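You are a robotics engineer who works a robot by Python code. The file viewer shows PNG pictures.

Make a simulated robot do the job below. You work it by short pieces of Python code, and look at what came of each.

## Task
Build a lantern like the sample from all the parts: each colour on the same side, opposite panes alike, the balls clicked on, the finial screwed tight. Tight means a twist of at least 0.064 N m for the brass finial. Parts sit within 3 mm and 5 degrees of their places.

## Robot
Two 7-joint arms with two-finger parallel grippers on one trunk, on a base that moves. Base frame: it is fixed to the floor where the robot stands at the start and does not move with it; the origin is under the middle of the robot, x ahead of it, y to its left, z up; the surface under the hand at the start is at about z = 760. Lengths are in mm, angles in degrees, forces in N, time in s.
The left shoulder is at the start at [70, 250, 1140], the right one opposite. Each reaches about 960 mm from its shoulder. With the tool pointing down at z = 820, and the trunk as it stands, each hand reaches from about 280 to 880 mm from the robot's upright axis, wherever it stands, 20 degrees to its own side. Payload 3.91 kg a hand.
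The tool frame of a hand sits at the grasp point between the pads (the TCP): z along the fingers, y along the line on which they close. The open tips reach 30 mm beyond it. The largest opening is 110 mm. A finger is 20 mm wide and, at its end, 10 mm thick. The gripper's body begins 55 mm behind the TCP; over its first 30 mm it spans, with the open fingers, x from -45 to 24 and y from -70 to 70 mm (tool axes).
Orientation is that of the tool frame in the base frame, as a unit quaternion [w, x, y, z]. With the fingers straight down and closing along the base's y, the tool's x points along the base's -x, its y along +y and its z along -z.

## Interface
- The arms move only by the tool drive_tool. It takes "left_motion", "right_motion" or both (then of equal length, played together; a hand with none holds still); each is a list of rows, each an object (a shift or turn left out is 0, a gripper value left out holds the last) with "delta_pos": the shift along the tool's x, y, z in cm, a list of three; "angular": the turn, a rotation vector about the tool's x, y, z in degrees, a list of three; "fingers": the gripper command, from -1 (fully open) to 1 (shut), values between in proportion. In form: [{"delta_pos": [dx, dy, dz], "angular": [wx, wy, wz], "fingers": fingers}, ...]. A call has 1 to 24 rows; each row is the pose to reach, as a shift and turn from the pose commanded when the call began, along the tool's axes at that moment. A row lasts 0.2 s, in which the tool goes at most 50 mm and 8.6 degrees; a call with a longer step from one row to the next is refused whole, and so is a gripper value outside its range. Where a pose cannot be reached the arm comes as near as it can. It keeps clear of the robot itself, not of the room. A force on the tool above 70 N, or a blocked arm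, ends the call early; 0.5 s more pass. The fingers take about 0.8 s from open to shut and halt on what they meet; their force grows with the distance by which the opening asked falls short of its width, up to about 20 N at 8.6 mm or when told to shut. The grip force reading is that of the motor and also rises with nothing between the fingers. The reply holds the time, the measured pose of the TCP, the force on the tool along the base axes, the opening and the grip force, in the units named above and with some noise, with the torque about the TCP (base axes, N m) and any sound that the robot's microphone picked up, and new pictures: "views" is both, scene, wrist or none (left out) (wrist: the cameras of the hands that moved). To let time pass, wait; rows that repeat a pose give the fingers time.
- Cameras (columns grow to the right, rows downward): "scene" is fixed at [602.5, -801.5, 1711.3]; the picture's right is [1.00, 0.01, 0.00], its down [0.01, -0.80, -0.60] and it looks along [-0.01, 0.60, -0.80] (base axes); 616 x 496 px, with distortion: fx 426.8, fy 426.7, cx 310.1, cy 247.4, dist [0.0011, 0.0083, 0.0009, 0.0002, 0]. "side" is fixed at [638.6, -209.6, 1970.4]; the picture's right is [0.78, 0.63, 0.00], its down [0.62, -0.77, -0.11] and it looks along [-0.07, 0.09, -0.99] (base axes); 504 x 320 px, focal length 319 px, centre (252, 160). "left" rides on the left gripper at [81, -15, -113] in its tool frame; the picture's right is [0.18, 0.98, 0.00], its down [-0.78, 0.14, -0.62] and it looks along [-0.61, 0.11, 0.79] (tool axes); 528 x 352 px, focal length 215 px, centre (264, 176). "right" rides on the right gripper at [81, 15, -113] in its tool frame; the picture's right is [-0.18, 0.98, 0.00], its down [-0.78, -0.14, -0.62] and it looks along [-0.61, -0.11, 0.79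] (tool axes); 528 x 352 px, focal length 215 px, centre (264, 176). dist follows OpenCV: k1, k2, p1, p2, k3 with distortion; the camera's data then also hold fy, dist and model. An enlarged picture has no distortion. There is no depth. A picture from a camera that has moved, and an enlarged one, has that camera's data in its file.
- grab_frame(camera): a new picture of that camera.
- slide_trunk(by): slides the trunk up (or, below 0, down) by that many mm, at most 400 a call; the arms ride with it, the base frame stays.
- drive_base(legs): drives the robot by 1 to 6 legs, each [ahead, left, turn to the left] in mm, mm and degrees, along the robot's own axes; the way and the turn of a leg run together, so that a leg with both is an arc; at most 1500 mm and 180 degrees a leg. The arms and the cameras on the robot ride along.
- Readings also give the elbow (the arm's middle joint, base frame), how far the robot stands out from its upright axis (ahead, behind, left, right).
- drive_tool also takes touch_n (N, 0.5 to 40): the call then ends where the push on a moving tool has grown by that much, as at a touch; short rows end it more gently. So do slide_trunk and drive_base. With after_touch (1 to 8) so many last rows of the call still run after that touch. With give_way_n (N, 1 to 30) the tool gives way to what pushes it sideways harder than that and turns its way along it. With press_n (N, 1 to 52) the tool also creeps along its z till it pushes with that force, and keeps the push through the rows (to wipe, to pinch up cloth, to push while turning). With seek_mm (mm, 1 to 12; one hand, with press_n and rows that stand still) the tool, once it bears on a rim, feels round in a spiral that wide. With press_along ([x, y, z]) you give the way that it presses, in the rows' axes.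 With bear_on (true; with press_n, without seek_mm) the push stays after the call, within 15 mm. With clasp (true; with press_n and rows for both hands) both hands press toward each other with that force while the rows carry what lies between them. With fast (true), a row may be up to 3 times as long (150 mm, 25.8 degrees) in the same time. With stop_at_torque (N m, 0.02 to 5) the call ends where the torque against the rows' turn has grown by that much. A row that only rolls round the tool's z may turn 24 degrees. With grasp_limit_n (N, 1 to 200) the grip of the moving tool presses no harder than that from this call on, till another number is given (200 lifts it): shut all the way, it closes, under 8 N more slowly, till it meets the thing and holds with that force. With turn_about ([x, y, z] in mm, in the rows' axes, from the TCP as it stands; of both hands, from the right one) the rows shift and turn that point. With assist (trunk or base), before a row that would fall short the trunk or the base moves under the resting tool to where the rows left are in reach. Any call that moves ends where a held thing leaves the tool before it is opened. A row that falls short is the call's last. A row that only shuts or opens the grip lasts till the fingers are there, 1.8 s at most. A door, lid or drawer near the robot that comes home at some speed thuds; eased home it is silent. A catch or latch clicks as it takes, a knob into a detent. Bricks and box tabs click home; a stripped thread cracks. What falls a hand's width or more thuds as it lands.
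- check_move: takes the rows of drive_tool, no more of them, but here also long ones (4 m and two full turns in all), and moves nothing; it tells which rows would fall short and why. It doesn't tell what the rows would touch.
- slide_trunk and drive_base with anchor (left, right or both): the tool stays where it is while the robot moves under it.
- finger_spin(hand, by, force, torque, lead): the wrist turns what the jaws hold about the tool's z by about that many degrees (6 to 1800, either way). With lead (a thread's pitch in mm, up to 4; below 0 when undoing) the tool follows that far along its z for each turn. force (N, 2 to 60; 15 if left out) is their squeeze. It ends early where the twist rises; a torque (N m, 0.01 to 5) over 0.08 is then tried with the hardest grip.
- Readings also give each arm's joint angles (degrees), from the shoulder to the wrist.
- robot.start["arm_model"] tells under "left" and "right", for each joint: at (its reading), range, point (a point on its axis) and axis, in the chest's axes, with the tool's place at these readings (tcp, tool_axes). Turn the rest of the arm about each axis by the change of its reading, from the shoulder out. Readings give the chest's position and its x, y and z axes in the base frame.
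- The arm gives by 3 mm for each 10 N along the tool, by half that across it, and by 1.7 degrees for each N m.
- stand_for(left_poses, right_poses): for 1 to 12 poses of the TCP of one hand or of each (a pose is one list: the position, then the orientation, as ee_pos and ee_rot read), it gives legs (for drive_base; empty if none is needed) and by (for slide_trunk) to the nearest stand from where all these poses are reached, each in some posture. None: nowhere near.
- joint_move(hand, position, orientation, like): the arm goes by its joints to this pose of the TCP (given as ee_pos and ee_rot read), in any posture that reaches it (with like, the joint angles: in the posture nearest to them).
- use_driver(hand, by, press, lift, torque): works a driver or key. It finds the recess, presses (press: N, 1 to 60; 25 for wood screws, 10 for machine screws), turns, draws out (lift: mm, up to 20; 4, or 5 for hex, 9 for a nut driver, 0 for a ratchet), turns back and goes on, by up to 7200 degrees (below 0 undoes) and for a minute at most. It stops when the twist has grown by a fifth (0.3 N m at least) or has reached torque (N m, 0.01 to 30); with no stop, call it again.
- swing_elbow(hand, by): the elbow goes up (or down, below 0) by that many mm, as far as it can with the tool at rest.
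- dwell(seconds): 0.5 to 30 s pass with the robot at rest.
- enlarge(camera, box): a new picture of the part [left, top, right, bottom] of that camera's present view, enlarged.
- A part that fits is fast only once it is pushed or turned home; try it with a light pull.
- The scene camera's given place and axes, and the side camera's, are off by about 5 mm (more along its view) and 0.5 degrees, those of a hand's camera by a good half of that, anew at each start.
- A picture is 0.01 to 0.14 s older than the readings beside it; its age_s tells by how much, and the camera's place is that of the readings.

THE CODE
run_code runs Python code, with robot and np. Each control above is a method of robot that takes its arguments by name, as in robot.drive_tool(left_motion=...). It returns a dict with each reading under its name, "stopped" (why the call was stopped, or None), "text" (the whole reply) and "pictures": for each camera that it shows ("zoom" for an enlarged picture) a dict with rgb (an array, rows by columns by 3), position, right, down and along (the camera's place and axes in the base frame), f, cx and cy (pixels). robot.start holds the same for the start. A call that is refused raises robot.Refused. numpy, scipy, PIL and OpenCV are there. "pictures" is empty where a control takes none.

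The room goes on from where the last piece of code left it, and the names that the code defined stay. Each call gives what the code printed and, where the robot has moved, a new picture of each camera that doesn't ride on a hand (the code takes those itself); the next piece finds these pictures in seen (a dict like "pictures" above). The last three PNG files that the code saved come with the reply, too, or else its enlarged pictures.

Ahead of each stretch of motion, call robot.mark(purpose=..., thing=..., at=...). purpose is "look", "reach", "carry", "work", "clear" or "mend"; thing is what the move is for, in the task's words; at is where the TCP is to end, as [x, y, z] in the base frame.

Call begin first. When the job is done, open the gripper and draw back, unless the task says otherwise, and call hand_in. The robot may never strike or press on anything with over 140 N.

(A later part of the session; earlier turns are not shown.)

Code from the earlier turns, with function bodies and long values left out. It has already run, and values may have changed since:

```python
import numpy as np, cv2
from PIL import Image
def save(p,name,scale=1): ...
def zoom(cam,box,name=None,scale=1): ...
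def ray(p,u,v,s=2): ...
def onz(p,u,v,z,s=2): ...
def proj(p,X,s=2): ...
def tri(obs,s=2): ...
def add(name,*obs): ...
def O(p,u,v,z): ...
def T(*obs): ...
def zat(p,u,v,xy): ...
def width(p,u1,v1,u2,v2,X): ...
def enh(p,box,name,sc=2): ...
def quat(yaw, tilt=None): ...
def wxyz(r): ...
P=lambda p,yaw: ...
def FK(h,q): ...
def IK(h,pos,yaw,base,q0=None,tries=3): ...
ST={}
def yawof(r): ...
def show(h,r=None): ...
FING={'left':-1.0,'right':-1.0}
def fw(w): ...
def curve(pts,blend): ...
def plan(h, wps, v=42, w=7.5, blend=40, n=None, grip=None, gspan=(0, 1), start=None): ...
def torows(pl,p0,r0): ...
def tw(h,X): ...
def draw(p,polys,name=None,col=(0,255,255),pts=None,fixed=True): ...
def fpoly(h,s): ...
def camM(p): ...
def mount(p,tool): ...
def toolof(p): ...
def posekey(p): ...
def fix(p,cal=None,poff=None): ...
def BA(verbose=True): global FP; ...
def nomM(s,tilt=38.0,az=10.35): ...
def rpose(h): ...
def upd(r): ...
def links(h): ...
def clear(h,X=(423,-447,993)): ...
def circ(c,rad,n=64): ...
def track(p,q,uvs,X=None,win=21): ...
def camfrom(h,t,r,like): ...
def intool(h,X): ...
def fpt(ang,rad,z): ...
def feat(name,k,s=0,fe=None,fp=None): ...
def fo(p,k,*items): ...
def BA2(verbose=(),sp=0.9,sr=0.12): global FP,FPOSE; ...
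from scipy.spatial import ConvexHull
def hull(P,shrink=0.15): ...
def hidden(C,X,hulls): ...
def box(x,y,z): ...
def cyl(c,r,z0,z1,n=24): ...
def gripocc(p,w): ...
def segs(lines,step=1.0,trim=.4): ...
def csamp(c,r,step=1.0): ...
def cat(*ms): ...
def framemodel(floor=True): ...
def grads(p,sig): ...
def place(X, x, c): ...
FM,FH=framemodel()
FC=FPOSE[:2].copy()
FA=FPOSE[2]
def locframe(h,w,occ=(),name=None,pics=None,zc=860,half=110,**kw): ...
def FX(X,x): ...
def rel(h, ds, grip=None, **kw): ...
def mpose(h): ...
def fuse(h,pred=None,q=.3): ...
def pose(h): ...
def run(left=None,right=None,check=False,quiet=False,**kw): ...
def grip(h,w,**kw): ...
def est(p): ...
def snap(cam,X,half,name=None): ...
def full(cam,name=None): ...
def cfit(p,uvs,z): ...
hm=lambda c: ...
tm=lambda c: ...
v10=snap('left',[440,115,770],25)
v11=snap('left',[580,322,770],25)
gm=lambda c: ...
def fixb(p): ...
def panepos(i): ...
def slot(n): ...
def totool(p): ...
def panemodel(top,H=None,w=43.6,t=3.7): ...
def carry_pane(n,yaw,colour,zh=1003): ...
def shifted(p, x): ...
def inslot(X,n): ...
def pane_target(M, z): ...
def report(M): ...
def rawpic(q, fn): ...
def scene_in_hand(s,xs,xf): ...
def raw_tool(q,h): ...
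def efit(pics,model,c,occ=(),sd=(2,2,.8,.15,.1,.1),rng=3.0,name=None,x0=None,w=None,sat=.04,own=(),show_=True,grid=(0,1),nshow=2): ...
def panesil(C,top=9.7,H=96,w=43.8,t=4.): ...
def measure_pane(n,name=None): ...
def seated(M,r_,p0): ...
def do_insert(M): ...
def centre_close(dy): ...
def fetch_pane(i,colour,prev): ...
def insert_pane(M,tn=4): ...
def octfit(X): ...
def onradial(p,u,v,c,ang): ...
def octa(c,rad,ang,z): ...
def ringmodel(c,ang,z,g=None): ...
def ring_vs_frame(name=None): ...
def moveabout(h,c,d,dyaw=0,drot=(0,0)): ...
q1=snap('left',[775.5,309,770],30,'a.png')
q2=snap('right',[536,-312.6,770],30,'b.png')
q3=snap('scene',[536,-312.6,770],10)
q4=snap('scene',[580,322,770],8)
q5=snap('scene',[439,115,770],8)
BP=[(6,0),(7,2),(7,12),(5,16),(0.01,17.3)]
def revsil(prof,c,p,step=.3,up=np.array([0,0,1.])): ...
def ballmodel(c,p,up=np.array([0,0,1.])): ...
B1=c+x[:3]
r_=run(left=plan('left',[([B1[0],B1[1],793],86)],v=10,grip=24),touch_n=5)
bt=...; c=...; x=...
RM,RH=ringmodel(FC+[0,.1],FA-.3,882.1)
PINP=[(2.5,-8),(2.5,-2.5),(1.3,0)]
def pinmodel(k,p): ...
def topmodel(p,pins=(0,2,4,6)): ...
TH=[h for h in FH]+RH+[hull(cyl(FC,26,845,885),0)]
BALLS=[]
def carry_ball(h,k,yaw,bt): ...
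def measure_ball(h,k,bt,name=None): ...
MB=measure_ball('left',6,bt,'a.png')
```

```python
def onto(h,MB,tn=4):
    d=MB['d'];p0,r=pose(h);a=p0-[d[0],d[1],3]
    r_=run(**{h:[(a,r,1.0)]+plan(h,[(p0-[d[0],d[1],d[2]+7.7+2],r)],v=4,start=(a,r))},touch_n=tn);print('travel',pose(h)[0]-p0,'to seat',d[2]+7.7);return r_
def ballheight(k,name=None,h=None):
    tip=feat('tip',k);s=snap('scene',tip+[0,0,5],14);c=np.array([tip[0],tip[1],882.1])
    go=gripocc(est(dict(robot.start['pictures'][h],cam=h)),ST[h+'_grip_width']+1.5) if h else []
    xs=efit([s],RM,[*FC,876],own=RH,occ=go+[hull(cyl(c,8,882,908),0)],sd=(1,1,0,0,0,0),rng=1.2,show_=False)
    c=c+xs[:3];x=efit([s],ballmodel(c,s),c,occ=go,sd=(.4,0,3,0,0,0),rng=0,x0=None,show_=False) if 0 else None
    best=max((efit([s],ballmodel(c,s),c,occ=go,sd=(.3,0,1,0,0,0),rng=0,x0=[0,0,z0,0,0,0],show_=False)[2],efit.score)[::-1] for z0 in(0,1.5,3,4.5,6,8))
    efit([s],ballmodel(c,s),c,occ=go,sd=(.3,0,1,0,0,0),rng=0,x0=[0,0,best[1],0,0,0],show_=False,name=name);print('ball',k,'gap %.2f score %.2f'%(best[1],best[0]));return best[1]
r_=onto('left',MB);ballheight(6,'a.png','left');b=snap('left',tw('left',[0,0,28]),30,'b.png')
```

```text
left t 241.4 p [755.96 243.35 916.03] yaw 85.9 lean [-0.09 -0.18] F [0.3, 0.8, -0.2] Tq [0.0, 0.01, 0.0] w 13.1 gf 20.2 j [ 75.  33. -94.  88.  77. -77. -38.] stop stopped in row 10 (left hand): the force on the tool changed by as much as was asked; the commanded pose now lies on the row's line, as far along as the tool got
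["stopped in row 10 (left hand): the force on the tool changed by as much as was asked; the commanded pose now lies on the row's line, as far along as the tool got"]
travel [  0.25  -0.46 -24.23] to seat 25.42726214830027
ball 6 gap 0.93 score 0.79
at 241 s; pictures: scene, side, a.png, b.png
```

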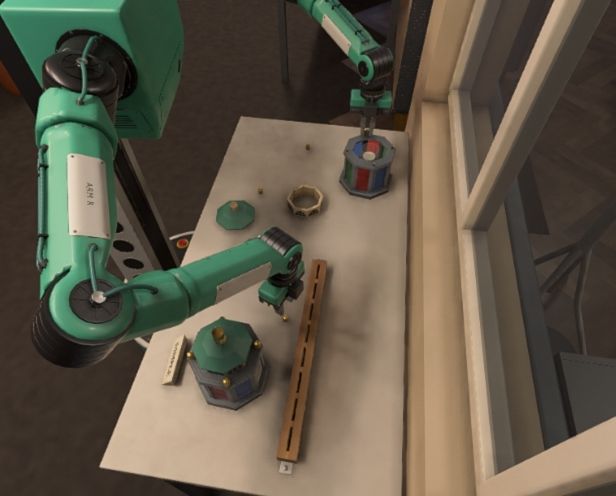

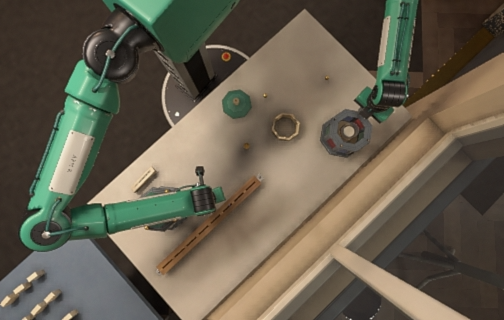

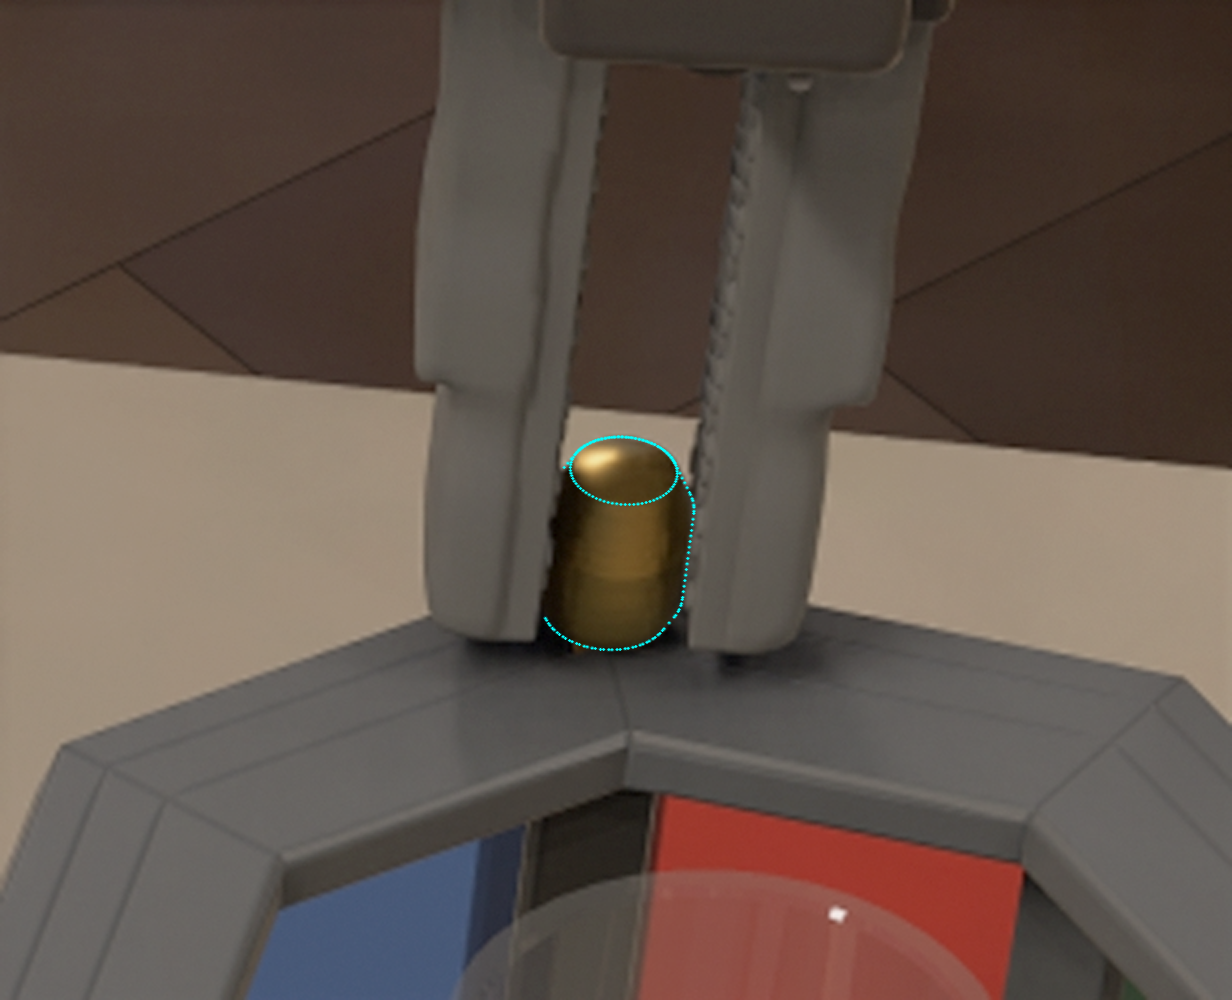

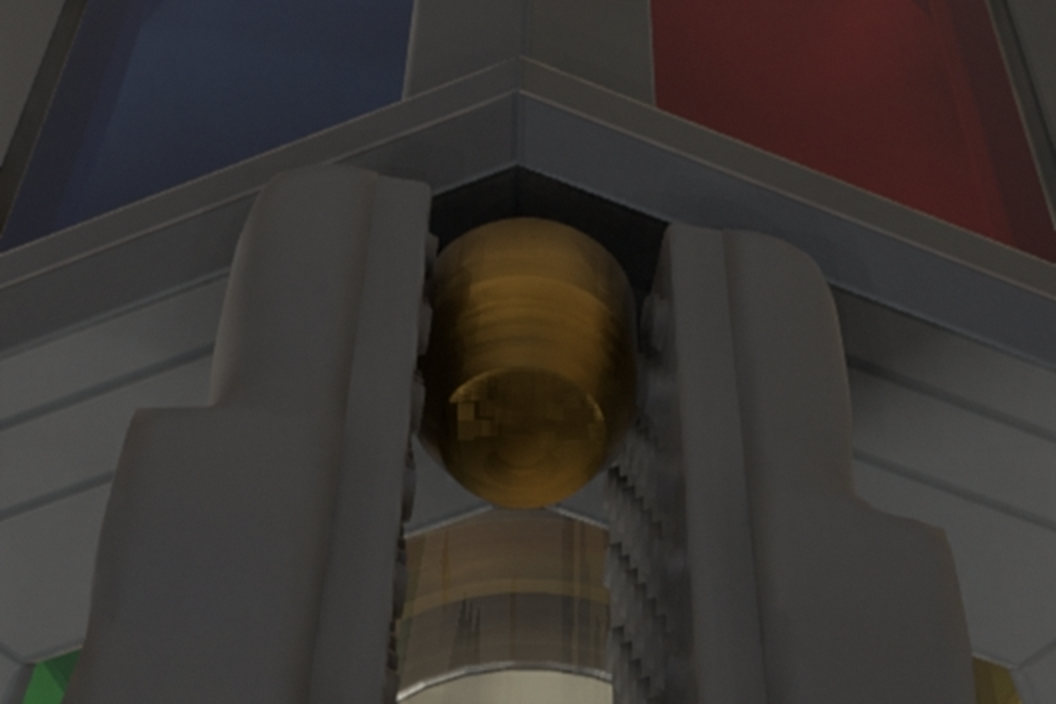

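```python
def extra(r): return [l for l in r['text'].split('\n') if not any(l.startswith(k) for k in('t:','left_','right_','trunk','robot x','stands','chest','left joints','right joints'))]
def press(h,n,rows=6):
    r=upd(robot.drive_tool(**{h+'_motion':[{'fingers':FING[h]}]*rows},press_n=n));fuse(h);show(h);print(extra(r));return r
robot.mark(purpose='work',thing='ball',at=[755.8,243.5,915])
r_=press('left',14);ballheight(6,'a.png','left');b=snap('left',tw('left',[0,0,28]),30,'b.png')
```

```text
left t 242.9 p [755.24 242.78 910.86] yaw 85.9 lean [-0.05 -0.21] F [-2.0, 0.9, 11.7] Tq [0.1, 0.08, -0.02] w 13.2 gf 20.0 j [ 74.  33. -94.  87.  77. -77. -38.] stop None
[]
ball 6 gap 0.00 score 0.80
at 243 s; pictures: scene, side, a.png, b.png
```

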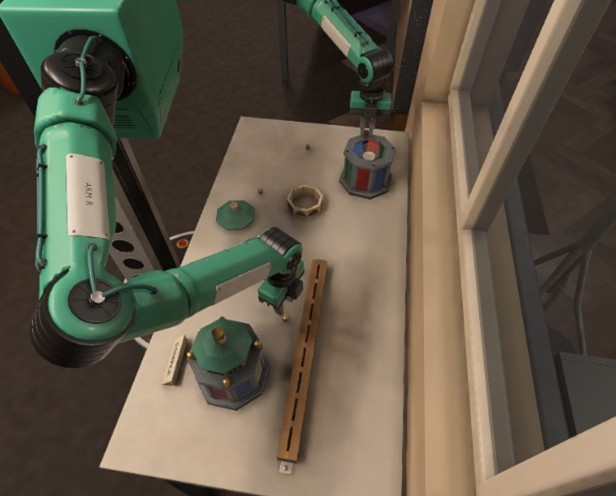

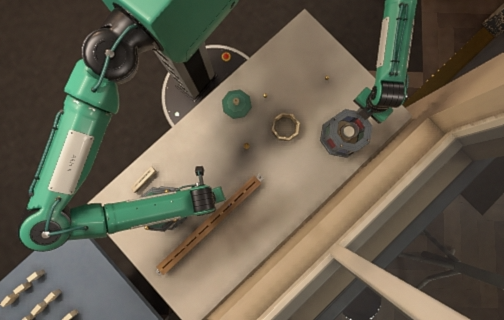

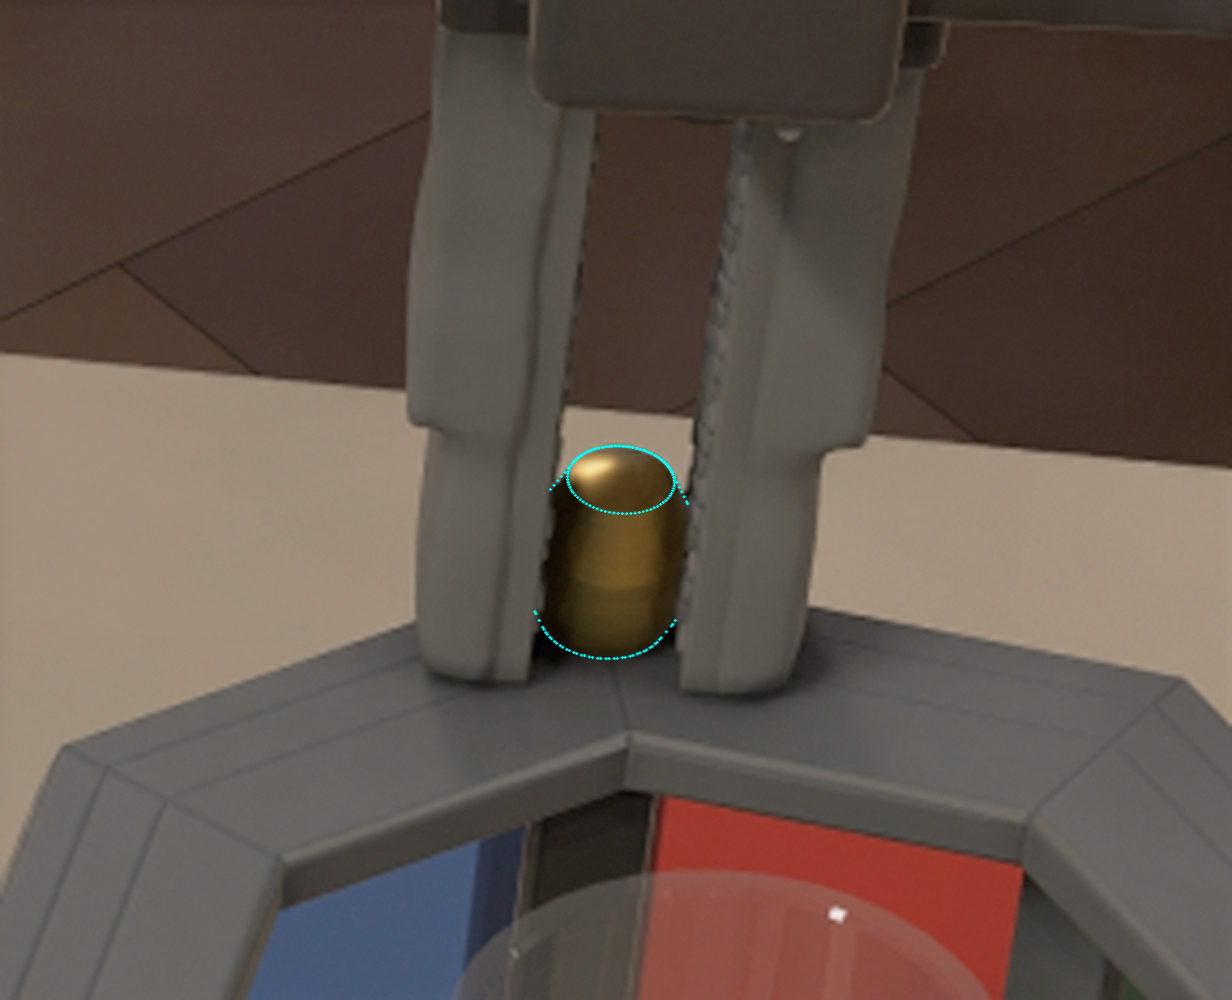

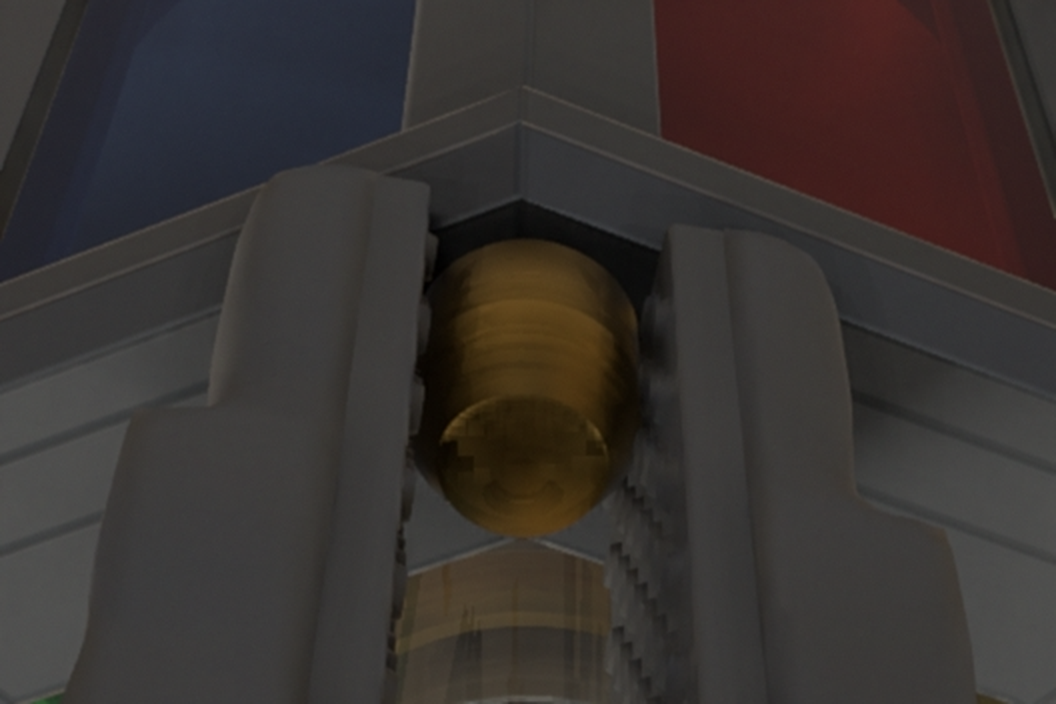

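```python
print(r_['text'])
def pull(h,d=1.5):
    rows=[{'delta_pos':[0,0,-d/20]}]+[{'delta_pos':[0,0,-d/10]}]*4
    r=upd(robot.drive_tool(**{h+'_motion':rows}));fuse(h);show(h);print(extra(r),[l for l in r['text'].split('\n') if 'mean' in l]);return r
r_=pull('left',2.0);ballheight(6,'a.png','left');
```

```text
t: 242.9
left_ee_pos: [755.2, 243.9, 910.8]
left_ee_rot: [0.002, 0.732, 0.682, -0.002]
left_force: [-2.0, 0.9, 11.7]
left_mean force: [-1.96, 1.49, 9.23]
left_wrist_torque: [0.1, 0.08, -0.02]
left_grip_width: 13.2
left_gripper_force: 20.0
left_joint angles: [74.1, 33.1, -93.6, 87.4, 77.0, -77.0, -37.9]
left_elbow: [535.6, 531.4, 1189.2]
right_ee_pos: [534.9, -311.3, 859.9]
right_ee_rot: [-0.001, 0.257, 0.966, 0.002]
right_force: [0.8, -0.3, 0.5]
right_mean force: [-0.23, -0.17, 0.02]
right_wrist_torque: [0.02, 0.0, 0.01]
right_grip_width: 30.3
right_gripper_force: 0.0
right_joint angles: [65.3, 75.2, -102.6, 118.9, -115.3, 62.0, -99.2]
right_elbow: [312.2, -550.3, 1232.2]
left joints allow a turn about the tool's z of: [130.0, -240.0]
trunk travel left (down, up): [-720.0, 220.0]
robot x, y, heading: [135.7, 78.8, 0.2]
stands out: [679.0, 290.0, 525.0, 709.0]
chest position: [136.6, 79.2, 1284.1]
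chest axes: [[1.0, 0.0015, -0.0021], [-0.0015, 1.0, 0.0011], [0.0021, -0.0011, 1.0]]
left t 244.0 p [755.38 242.76 910.88] yaw 85.9 lean [-0.05 -0.22] F [-2.2, 0.5, 6.6] Tq [0.02, 0.04, 0.06] w 13.1 gf 19.9 j [ 74.  33. -94.  88.  77. -77. -38.] stop None
[] ['left_mean force: [-2.0, 1.28, 7.79]', 'right_mean force: [-0.48, -0.11, -0.22]']
ball 6 gap -0.02 score 0.80
at 244 s; pictures: scene, side, a.png
```

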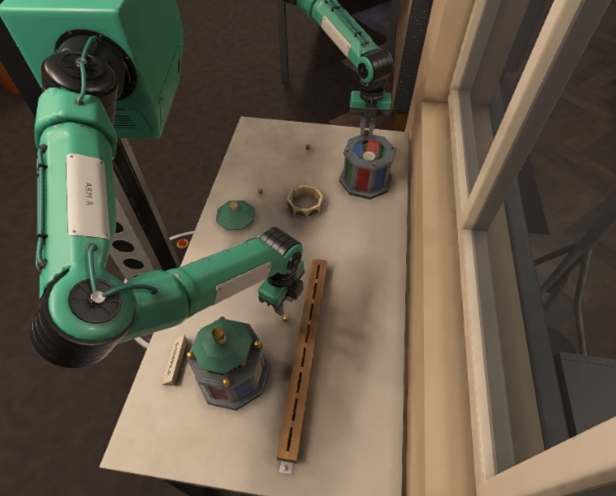

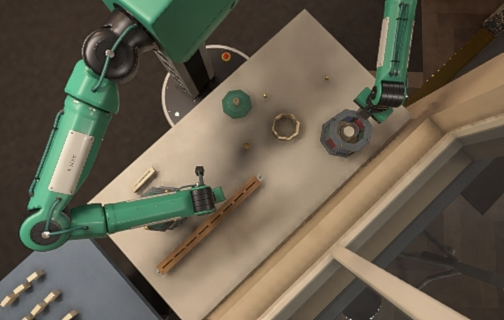

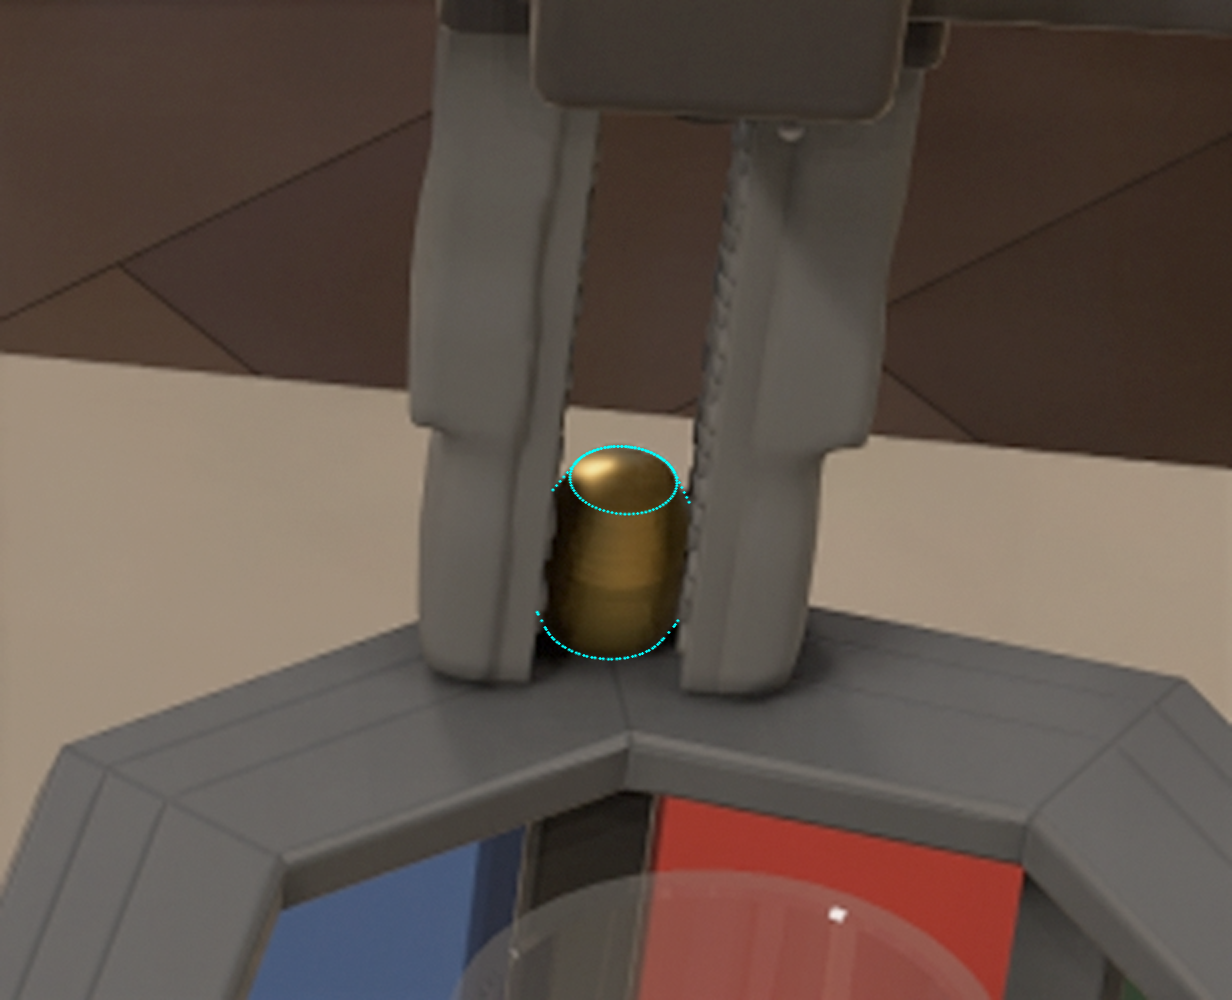

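```python
r_=pull('left',3.2);ballheight(6,'a.png','left');
```

```text
left t 245.1 p [755.39 242.78 910.9 ] yaw 85.9 lean [-0.06 -0.23] F [-0.4, -0.1, 2.0] Tq [0.01, -0.01, -0.01] w 13.1 gf 20.0 j [ 74.  33. -94.  88.  77. -77. -38.] stop None
[] ['left_mean force: [-0.56, -0.23, 1.64]', 'right_mean force: [0.47, -0.15, 0.18]']
ball 6 gap 0.02 score 0.79
at 245 s; pictures: scene, side, a.png
```

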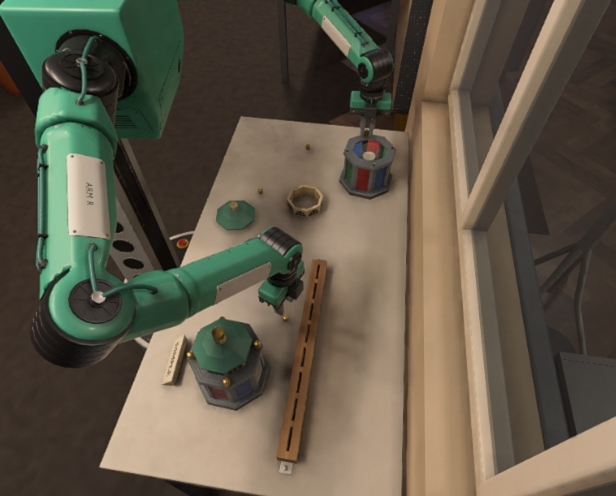

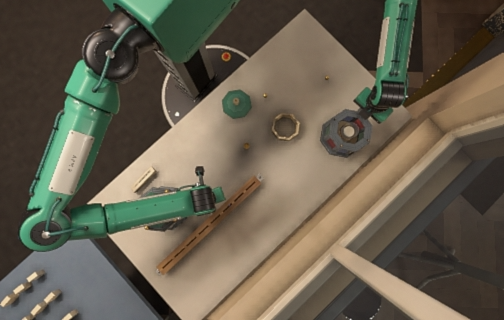

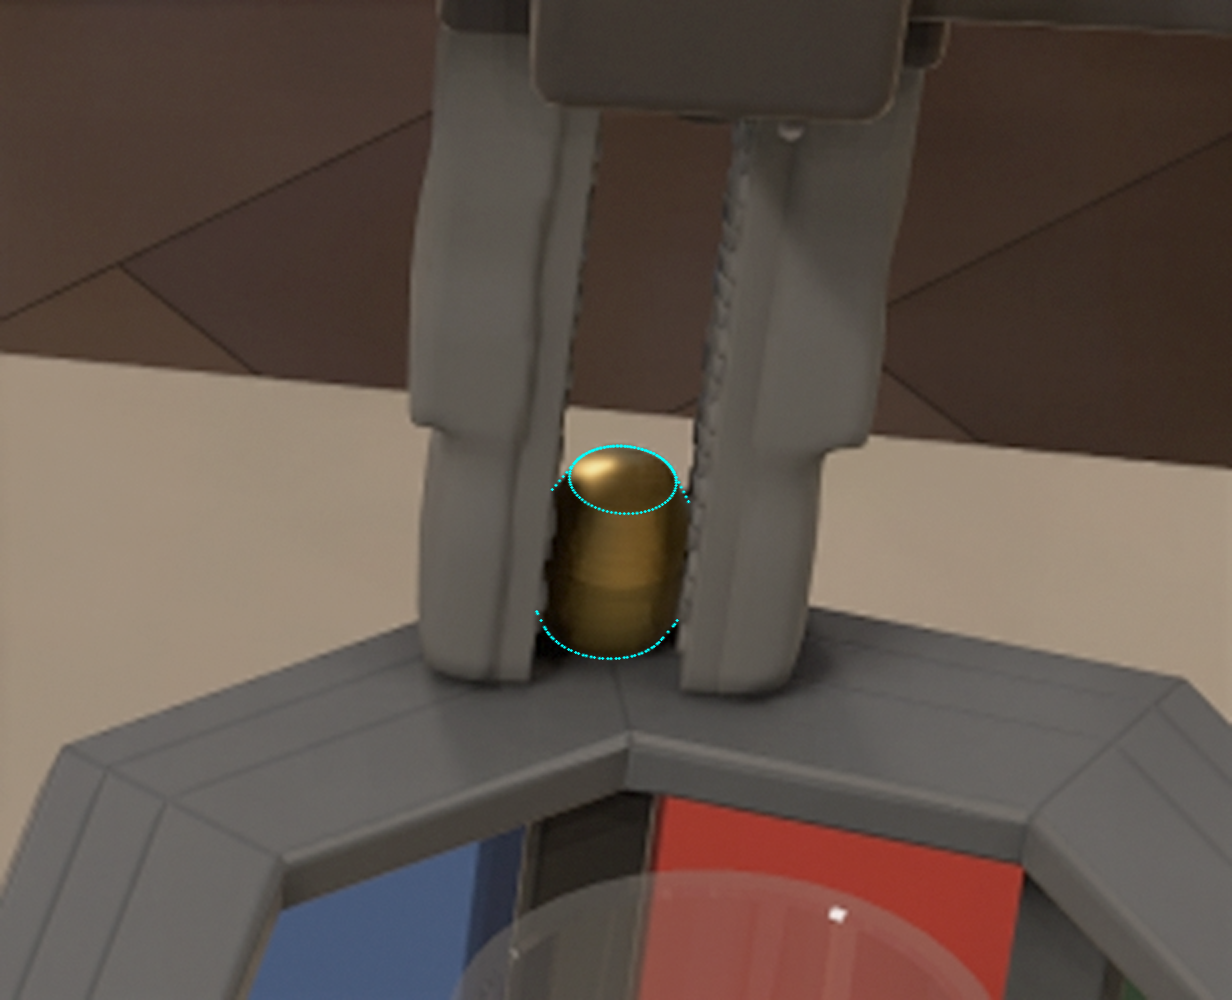

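```python
r_=pull('left',2.2);ballheight(6,'a.png','left');
```

```text
left t 246.2 p [755.4  244.55 912.57] yaw 85.9 lean [-0.   -0.25] F [0.2, -0.3, -0.5] Tq [-0.02, 0.0, -0.02] w 13.1 gf 20.4 j [ 74.  33. -94.  88.  77. -77. -38.] stop None
[] ['left_mean force: [-0.17, -0.04, 0.4]', 'right_mean force: [-0.07, -0.18, 0.2]']
ball 6 gap 1.27 score 0.79
at 246 s; pictures: scene, side, a.png
```

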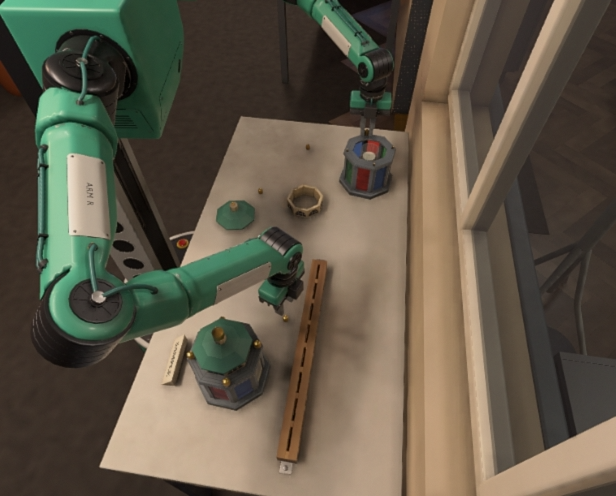

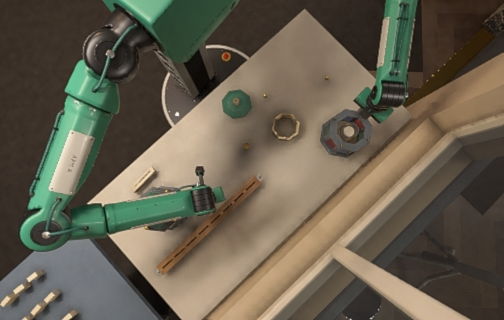

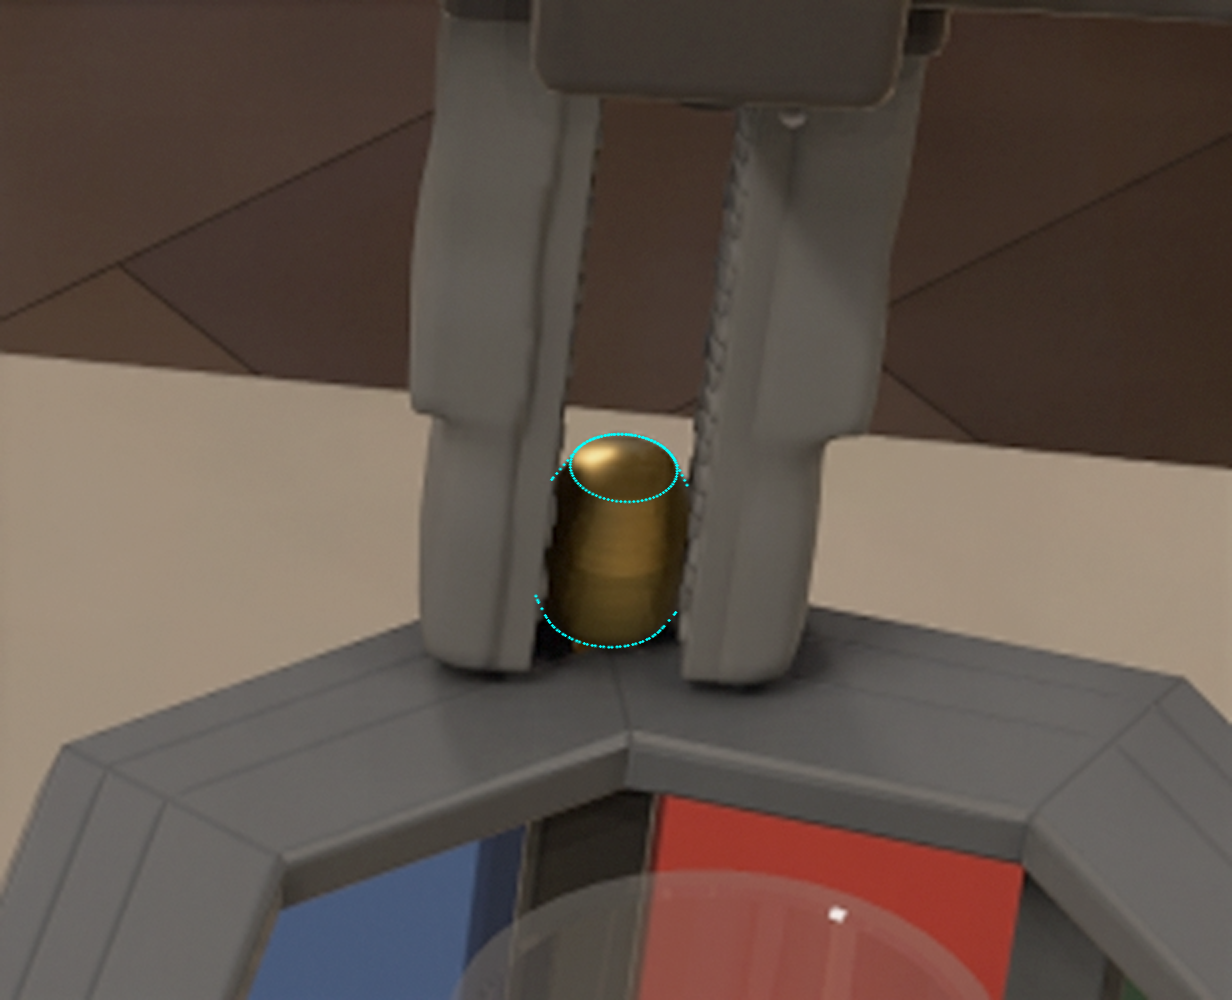

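```python
robot.mark(purpose='work',thing='ball',at=[755.6,243.3,929])
p,r=pose('left')
pl=[(p+[0,0,dz],r,f) for dz,f in[(-1.2,1),(-1.2,fw(20)),(-1.2,fw(20)),(3,fw(20)),(11,fw(20)),(18,fw(20)),(20,fw(18)),(20,1),(20,1),(20,1)]]
run(left=pl);ballheight(6)
r_=press('left',22,8);s=snap('scene',feat('tip',6)+[0,0,5],14,'a.png')
```

```text
left t 248.9 p [755.24 243.95 932.59] yaw 86.0 lean [-0.1  -0.15] F [0.1, 0.6, -0.7] Tq [-0.02, 0.01, 0.02] w 0.2 gf 15.8 j [ 76.  34. -93.  89.  78. -79. -37.] stop None
ball 6 gap 0.15 score 0.46
left t 250.7 p [755.44 242.9  929.46] yaw 86.0 lean [-0.09  0.06] F [-4.5, 3.1, 21.0] Tq [0.12, 0.13, 0.05] w 0.2 gf 16.4 j [ 75.  33. -92.  88.  78. -79. -38.] stop None
['heard: snap']
at 251 s; pictures: scene, side, a.png
```

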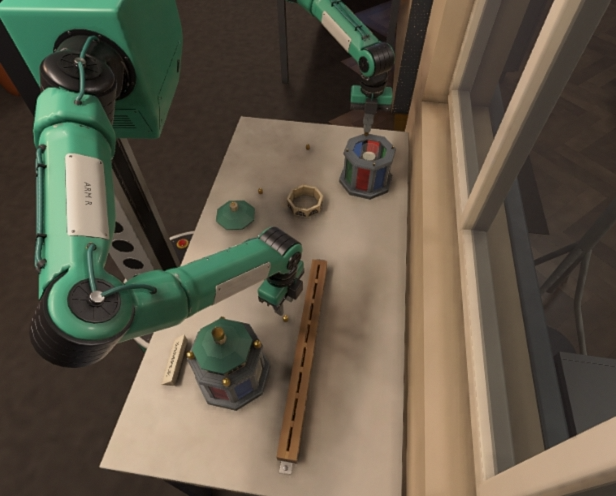

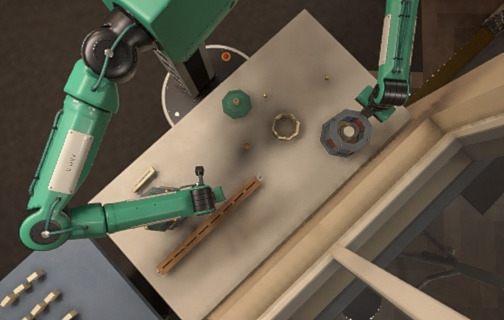

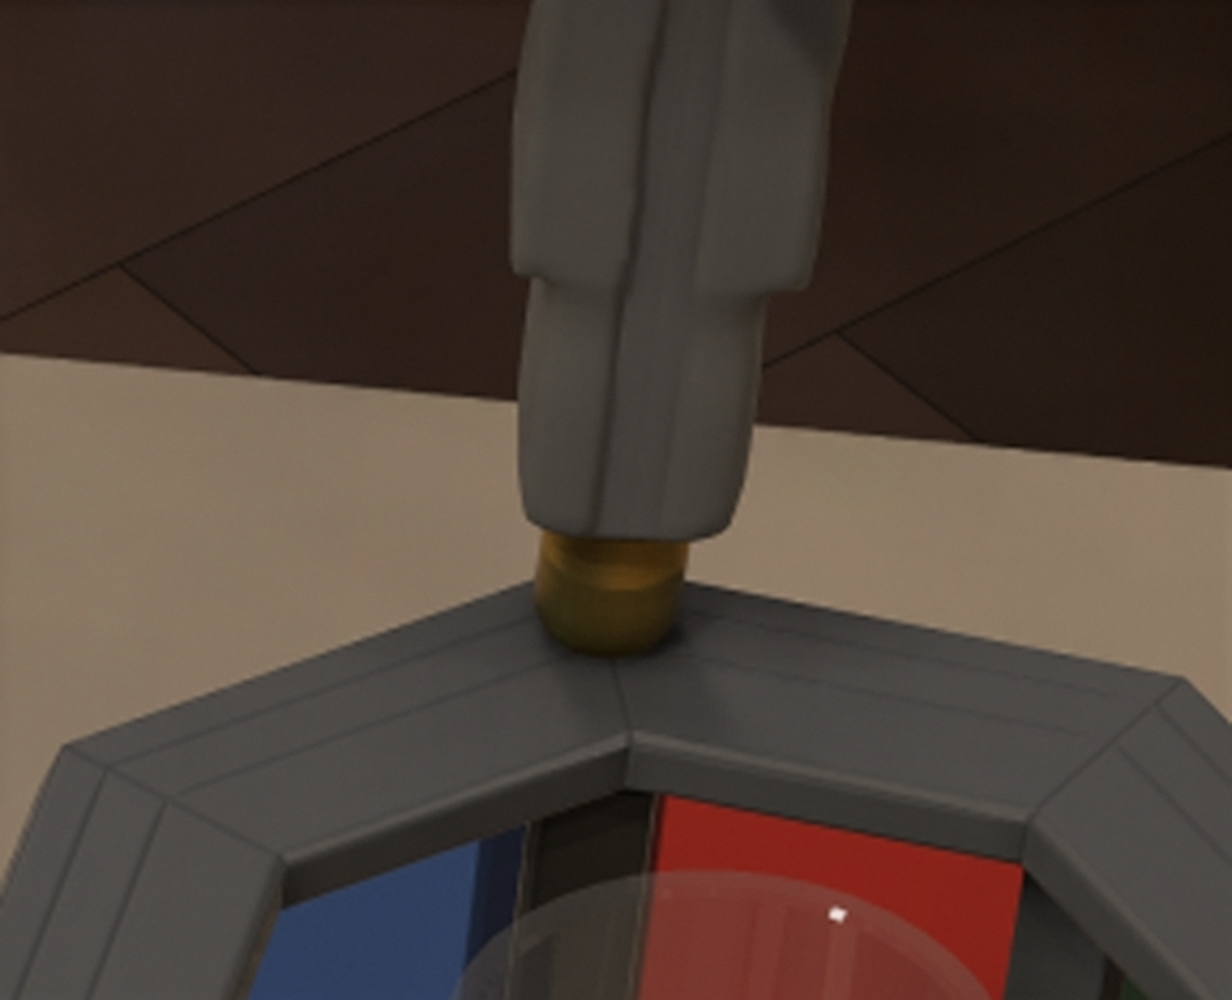

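```python
def relax(h):
    d=ST[h+'_force'][2]/1.9+2.5
    r=upd(robot.drive_tool(**{h+'_motion':[{'delta_pos':[0,0,-d/20]},{'delta_pos':[0,0,-d/10]},{'delta_pos':[0,0,-d/10],'fingers':fw(12)},{'delta_pos':[0,0,-d/10],'fingers':fw(22)}]}));FING[h]=fw(22);fuse(h);show(h);print(extra(r));return r
def pulltest(h,k):
    zc=pose(h)[0][2];relax(h);p,r=pose(h)
    a=snap(h,feat('tip',k),40);t_=feat('tip',k);c=np.array([t_[0],t_[1],882.1]);x=efit([a],ballmodel(c,a),c,w=22,sd=(2,2,0,0,0,0),show_=False)
    tg=np.array([c[0]+x[0],c[1]+x[1],zc-13.5]);d=tg-p;print('regrip',d)
    if np.linalg.norm(d[:2])>3: d[:2]=0
    run(**{h:[(p+d*[1,1,a_],r,f) for a_,f in[(.2,fw(22)),(.65,fw(22)),(1,fw(22)),(1,fw(18)),(1,1),(1,1),(1,1)]]})
    f0=ST[h+'_force'][2];r_=pull(h,1.6);g=ballheight(k,'a.png',h);return ST[h+'_mean force'][2],g
print(pulltest('left',6))
```

```text
left t 252.0 p [755.2  242.47 933.25] yaw 86.0 lean [ 0.   -0.07] F [-0.4, -0.1, -0.1] Tq [0.01, 0.0, 0.04] w 22.1 gf 0.0 j [ 75.  34. -92.  89.  78. -79. -37.] stop None
[]
regrip [ -0.57   0.69 -17.29]
left t 254.1 p [754.77 243.43 915.01] yaw 86.0 lean [-0.03 -0.03] F [1.8, -0.3, -0.1] Tq [0.0, -0.06, 0.02] w 13.0 gf 19.8 j [ 74.  33. -93.  88.  76. -78. -38.] stop None
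left t 255.2 p [754.94 243.63 914.07] yaw 86.0 lean [-0.15  0.1 ] F [0.5, 1.4, -2.0] Tq [0.04, -0.02, 0.02] w 13.0 gf 20.1 j [ 74.  33. -93.  88.  77. -78. -38.] stop None
[] ['left_mean force: [0.08, 1.16, -2.28]', 'right_mean force: [0.29, -0.09, -0.13]']
ball 6 gap -0.01 score 0.80
(-2.28, np.float64(-0.012568749934434895))
at 255 s; pictures: scene, side, a.png
```

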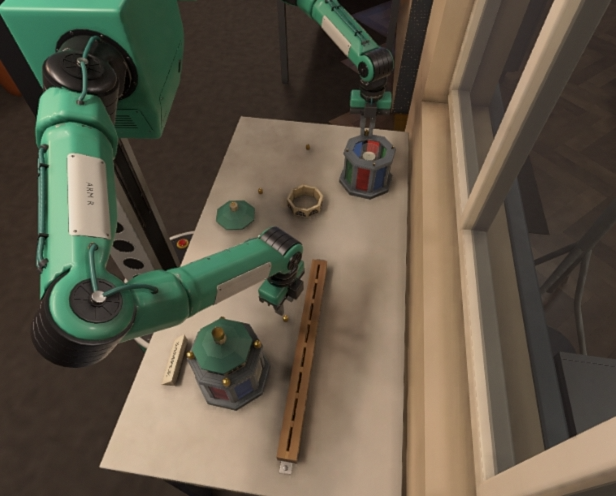

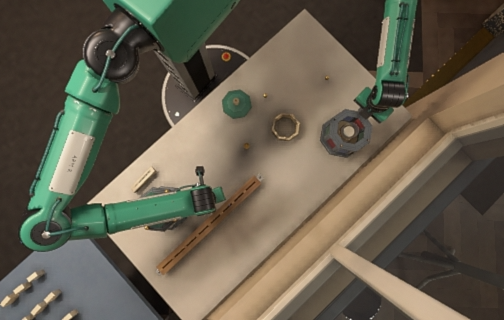

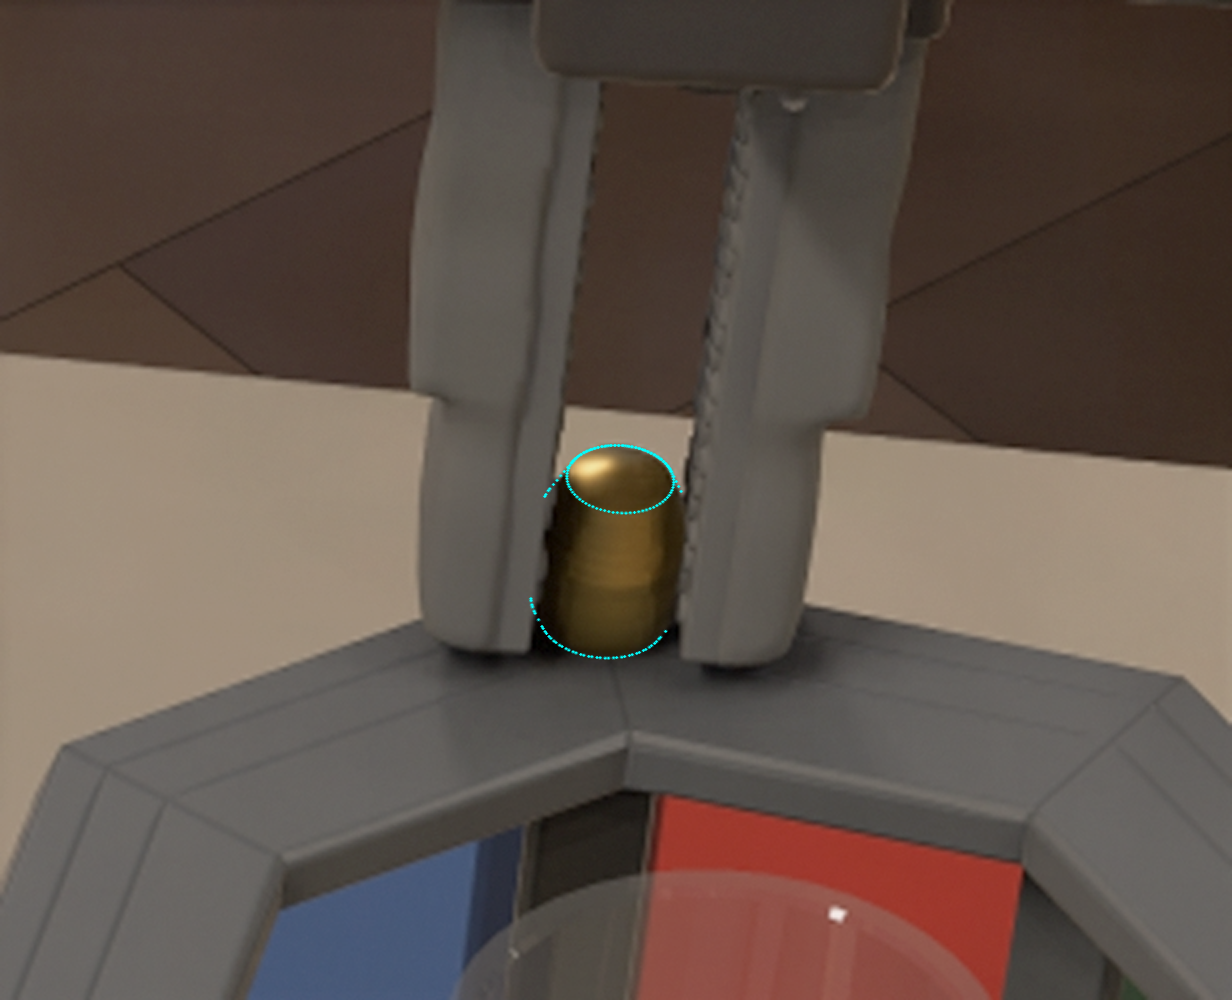

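```python
BALLS.append(6)
def findball(p,xy,rng=4): c=np.array([*xy,760.5]);x=efit([p],ballmodel(c,p),c,sd=(3,3,0,0,0,0),rng=rng);return (c+x[:3])[:2]
B2=findball(q4,[580,322]);B3=findball(q5,[439,115]);B0=findball(q2,[536.4,-312.6]);print(B2,findball(v11,B2),B3,findball(v10,B3),B0)
def leave(h,tg,yaw,thing,zend=850,w=30):
    robot.mark(purpose='clear',thing='ball',at=[*pose(h)[0][:2],950])
    p,r=pose(h);run(**{h:[(p+[0,0,-1.2],r,fw(22))]*2},quiet=True)
    robot.mark(purpose='reach',thing=thing,at=[*tg,zend]);p,r=pose(h)
    pl=plan(h,[([p[0],p[1],934],'h'),([p[0],p[1],955],None),([*tg,950],None),([*tg,zend],yaw)],blend=[2,18,50],grip=w,v=38,gspan=(.2,.8))
    c=run(**{h:pl},check=True)
    if 'every row' in c['text']: return run(**{h:pl})
def pick_ball(h,xy,yaw,name=None):
    q=snap(h,[*xy,770],30);xy=findball(q,xy);print('ball at',xy)
    robot.mark(purpose='reach',thing='ball',at=[*xy,793])
    r_=run(**{h:plan(h,[([*xy,792.5],yaw)],v=22,grip=24)})
    if r_['stopped']: return None
    grip(h,0)
    qt=totool(snap(h,tw(h,[0,0,25]),25));c=np.array([0,0,32.5])
    x=efit([qt],ballmodel(c,qt,np.array([0,0,-1.])),c,w=ST[h+'_grip_width']+1,sd=(2,.5,1,0,.5,.5),name=name);print('in hand',c+x[:3]);return c+x[:3]
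leave('left',B2,100,'ball')
bt0=pick_ball('right',B0,150,'a.png');print(clear('right'))
if bt0 is not None and 11<ST['right_grip_width']<15:
    carry_ball('right',2,100,bt0);MB=measure_ball('right',2,bt0,'b.png')
```

```text
efit [-0.95  0.65  0.    0.    0.    0.  ] score 0.669 n [226]
efit [-0.6   1.94  0.    0.    0.    0.  ] score 0.700 n [226]
efit [-0.15  0.12  0.    0.    0.    0.  ] score 0.747 n [206]
efit [-1.5   0.31  0.    0.    0.    0.  ] score 0.764 n [226]
efit [-0.41  1.03  0.    0.    0.    0.  ] score 0.571 n [206]
[579.05 322.65] [577.54 322.97] [438.4  116.94] [437.98 117.96] [ 536.25 -312.48]
11 rows: every row is in reach
left t 258.8 p [578.9  322.4  849.54] yaw 100.0 lean [0.   0.02] F [0.2, 0.6, -0.7] Tq [-0.01, 0.0, 0.0] w 29.9 gf 0.1 j [ 63.  53. -98. 116.  61. -72. -12.] stop None
efit [ 0.09 -0.27  0.    0.    0.    0.  ] score 0.732 n [206]
ball at [ 536.34 -312.76]
right t 260.5 p [ 535.81 -312.83  792.23] yaw 150.1 lean [0.06 0.11] F [0.6, 0.3, -1.0] Tq [0.03, -0.02, 0.0] w 24.2 gf 0.2 j [  59.   70. -104.  111. -120.   55.  -98.] stop None
right t 261.1 p [ 535.53 -312.72  792.13] yaw 150.1 lean [0.06 0.17] F [0.0, 0.0, 0.0] Tq [-0.04, -0.01, 0.0] w 13.2 gf 20.3 j [  59.   70. -104.  111. -120.   55.  -98.] stop None
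efit [-0.58 -0.17  0.27  0.    0.3   0.86] score 0.766 n [182]
in hand [-0.58 -0.17 32.77]
[244. 138.  91. 174.]
19 rows: every row is in reach
right t 266.0 p [769.59 111.19 938.2 ] yaw 100.0 lean [-0.03 -0.02] F [-0.7, 0.4, 0.2] Tq [0.0, -0.02, -0.01] w 13.2 gf 20.7 j [  74.    9.  -89.   72. -105.   84.  -36.] stop None
efit [-0.41 -0.77  0.77  0.03  0.01  0.  ] score 0.723 n [1591, 106]
efit [-0.44 -0.39  0.77  0.03  0.01  0.  ] score 0.802 n [56]
efit [-0.21 -0.35  0.    0.    0.    0.  ] score 0.542 n [1707]
efit [-0.15 -0.31  0.    0.    0.    0.  ] score 0.592 n [444]
efit [0.01 0.04 0.17 0.   0.09 0.35] score 0.668 n [180, 282]
ball - pin: hand only [ 0.62  0.75 15.07] both [ 0.56  0.75 15.07] pin vs frame [-0.03  0.38  0.  ]
at 266 s; pictures: scene, side, a.png, b.png
```

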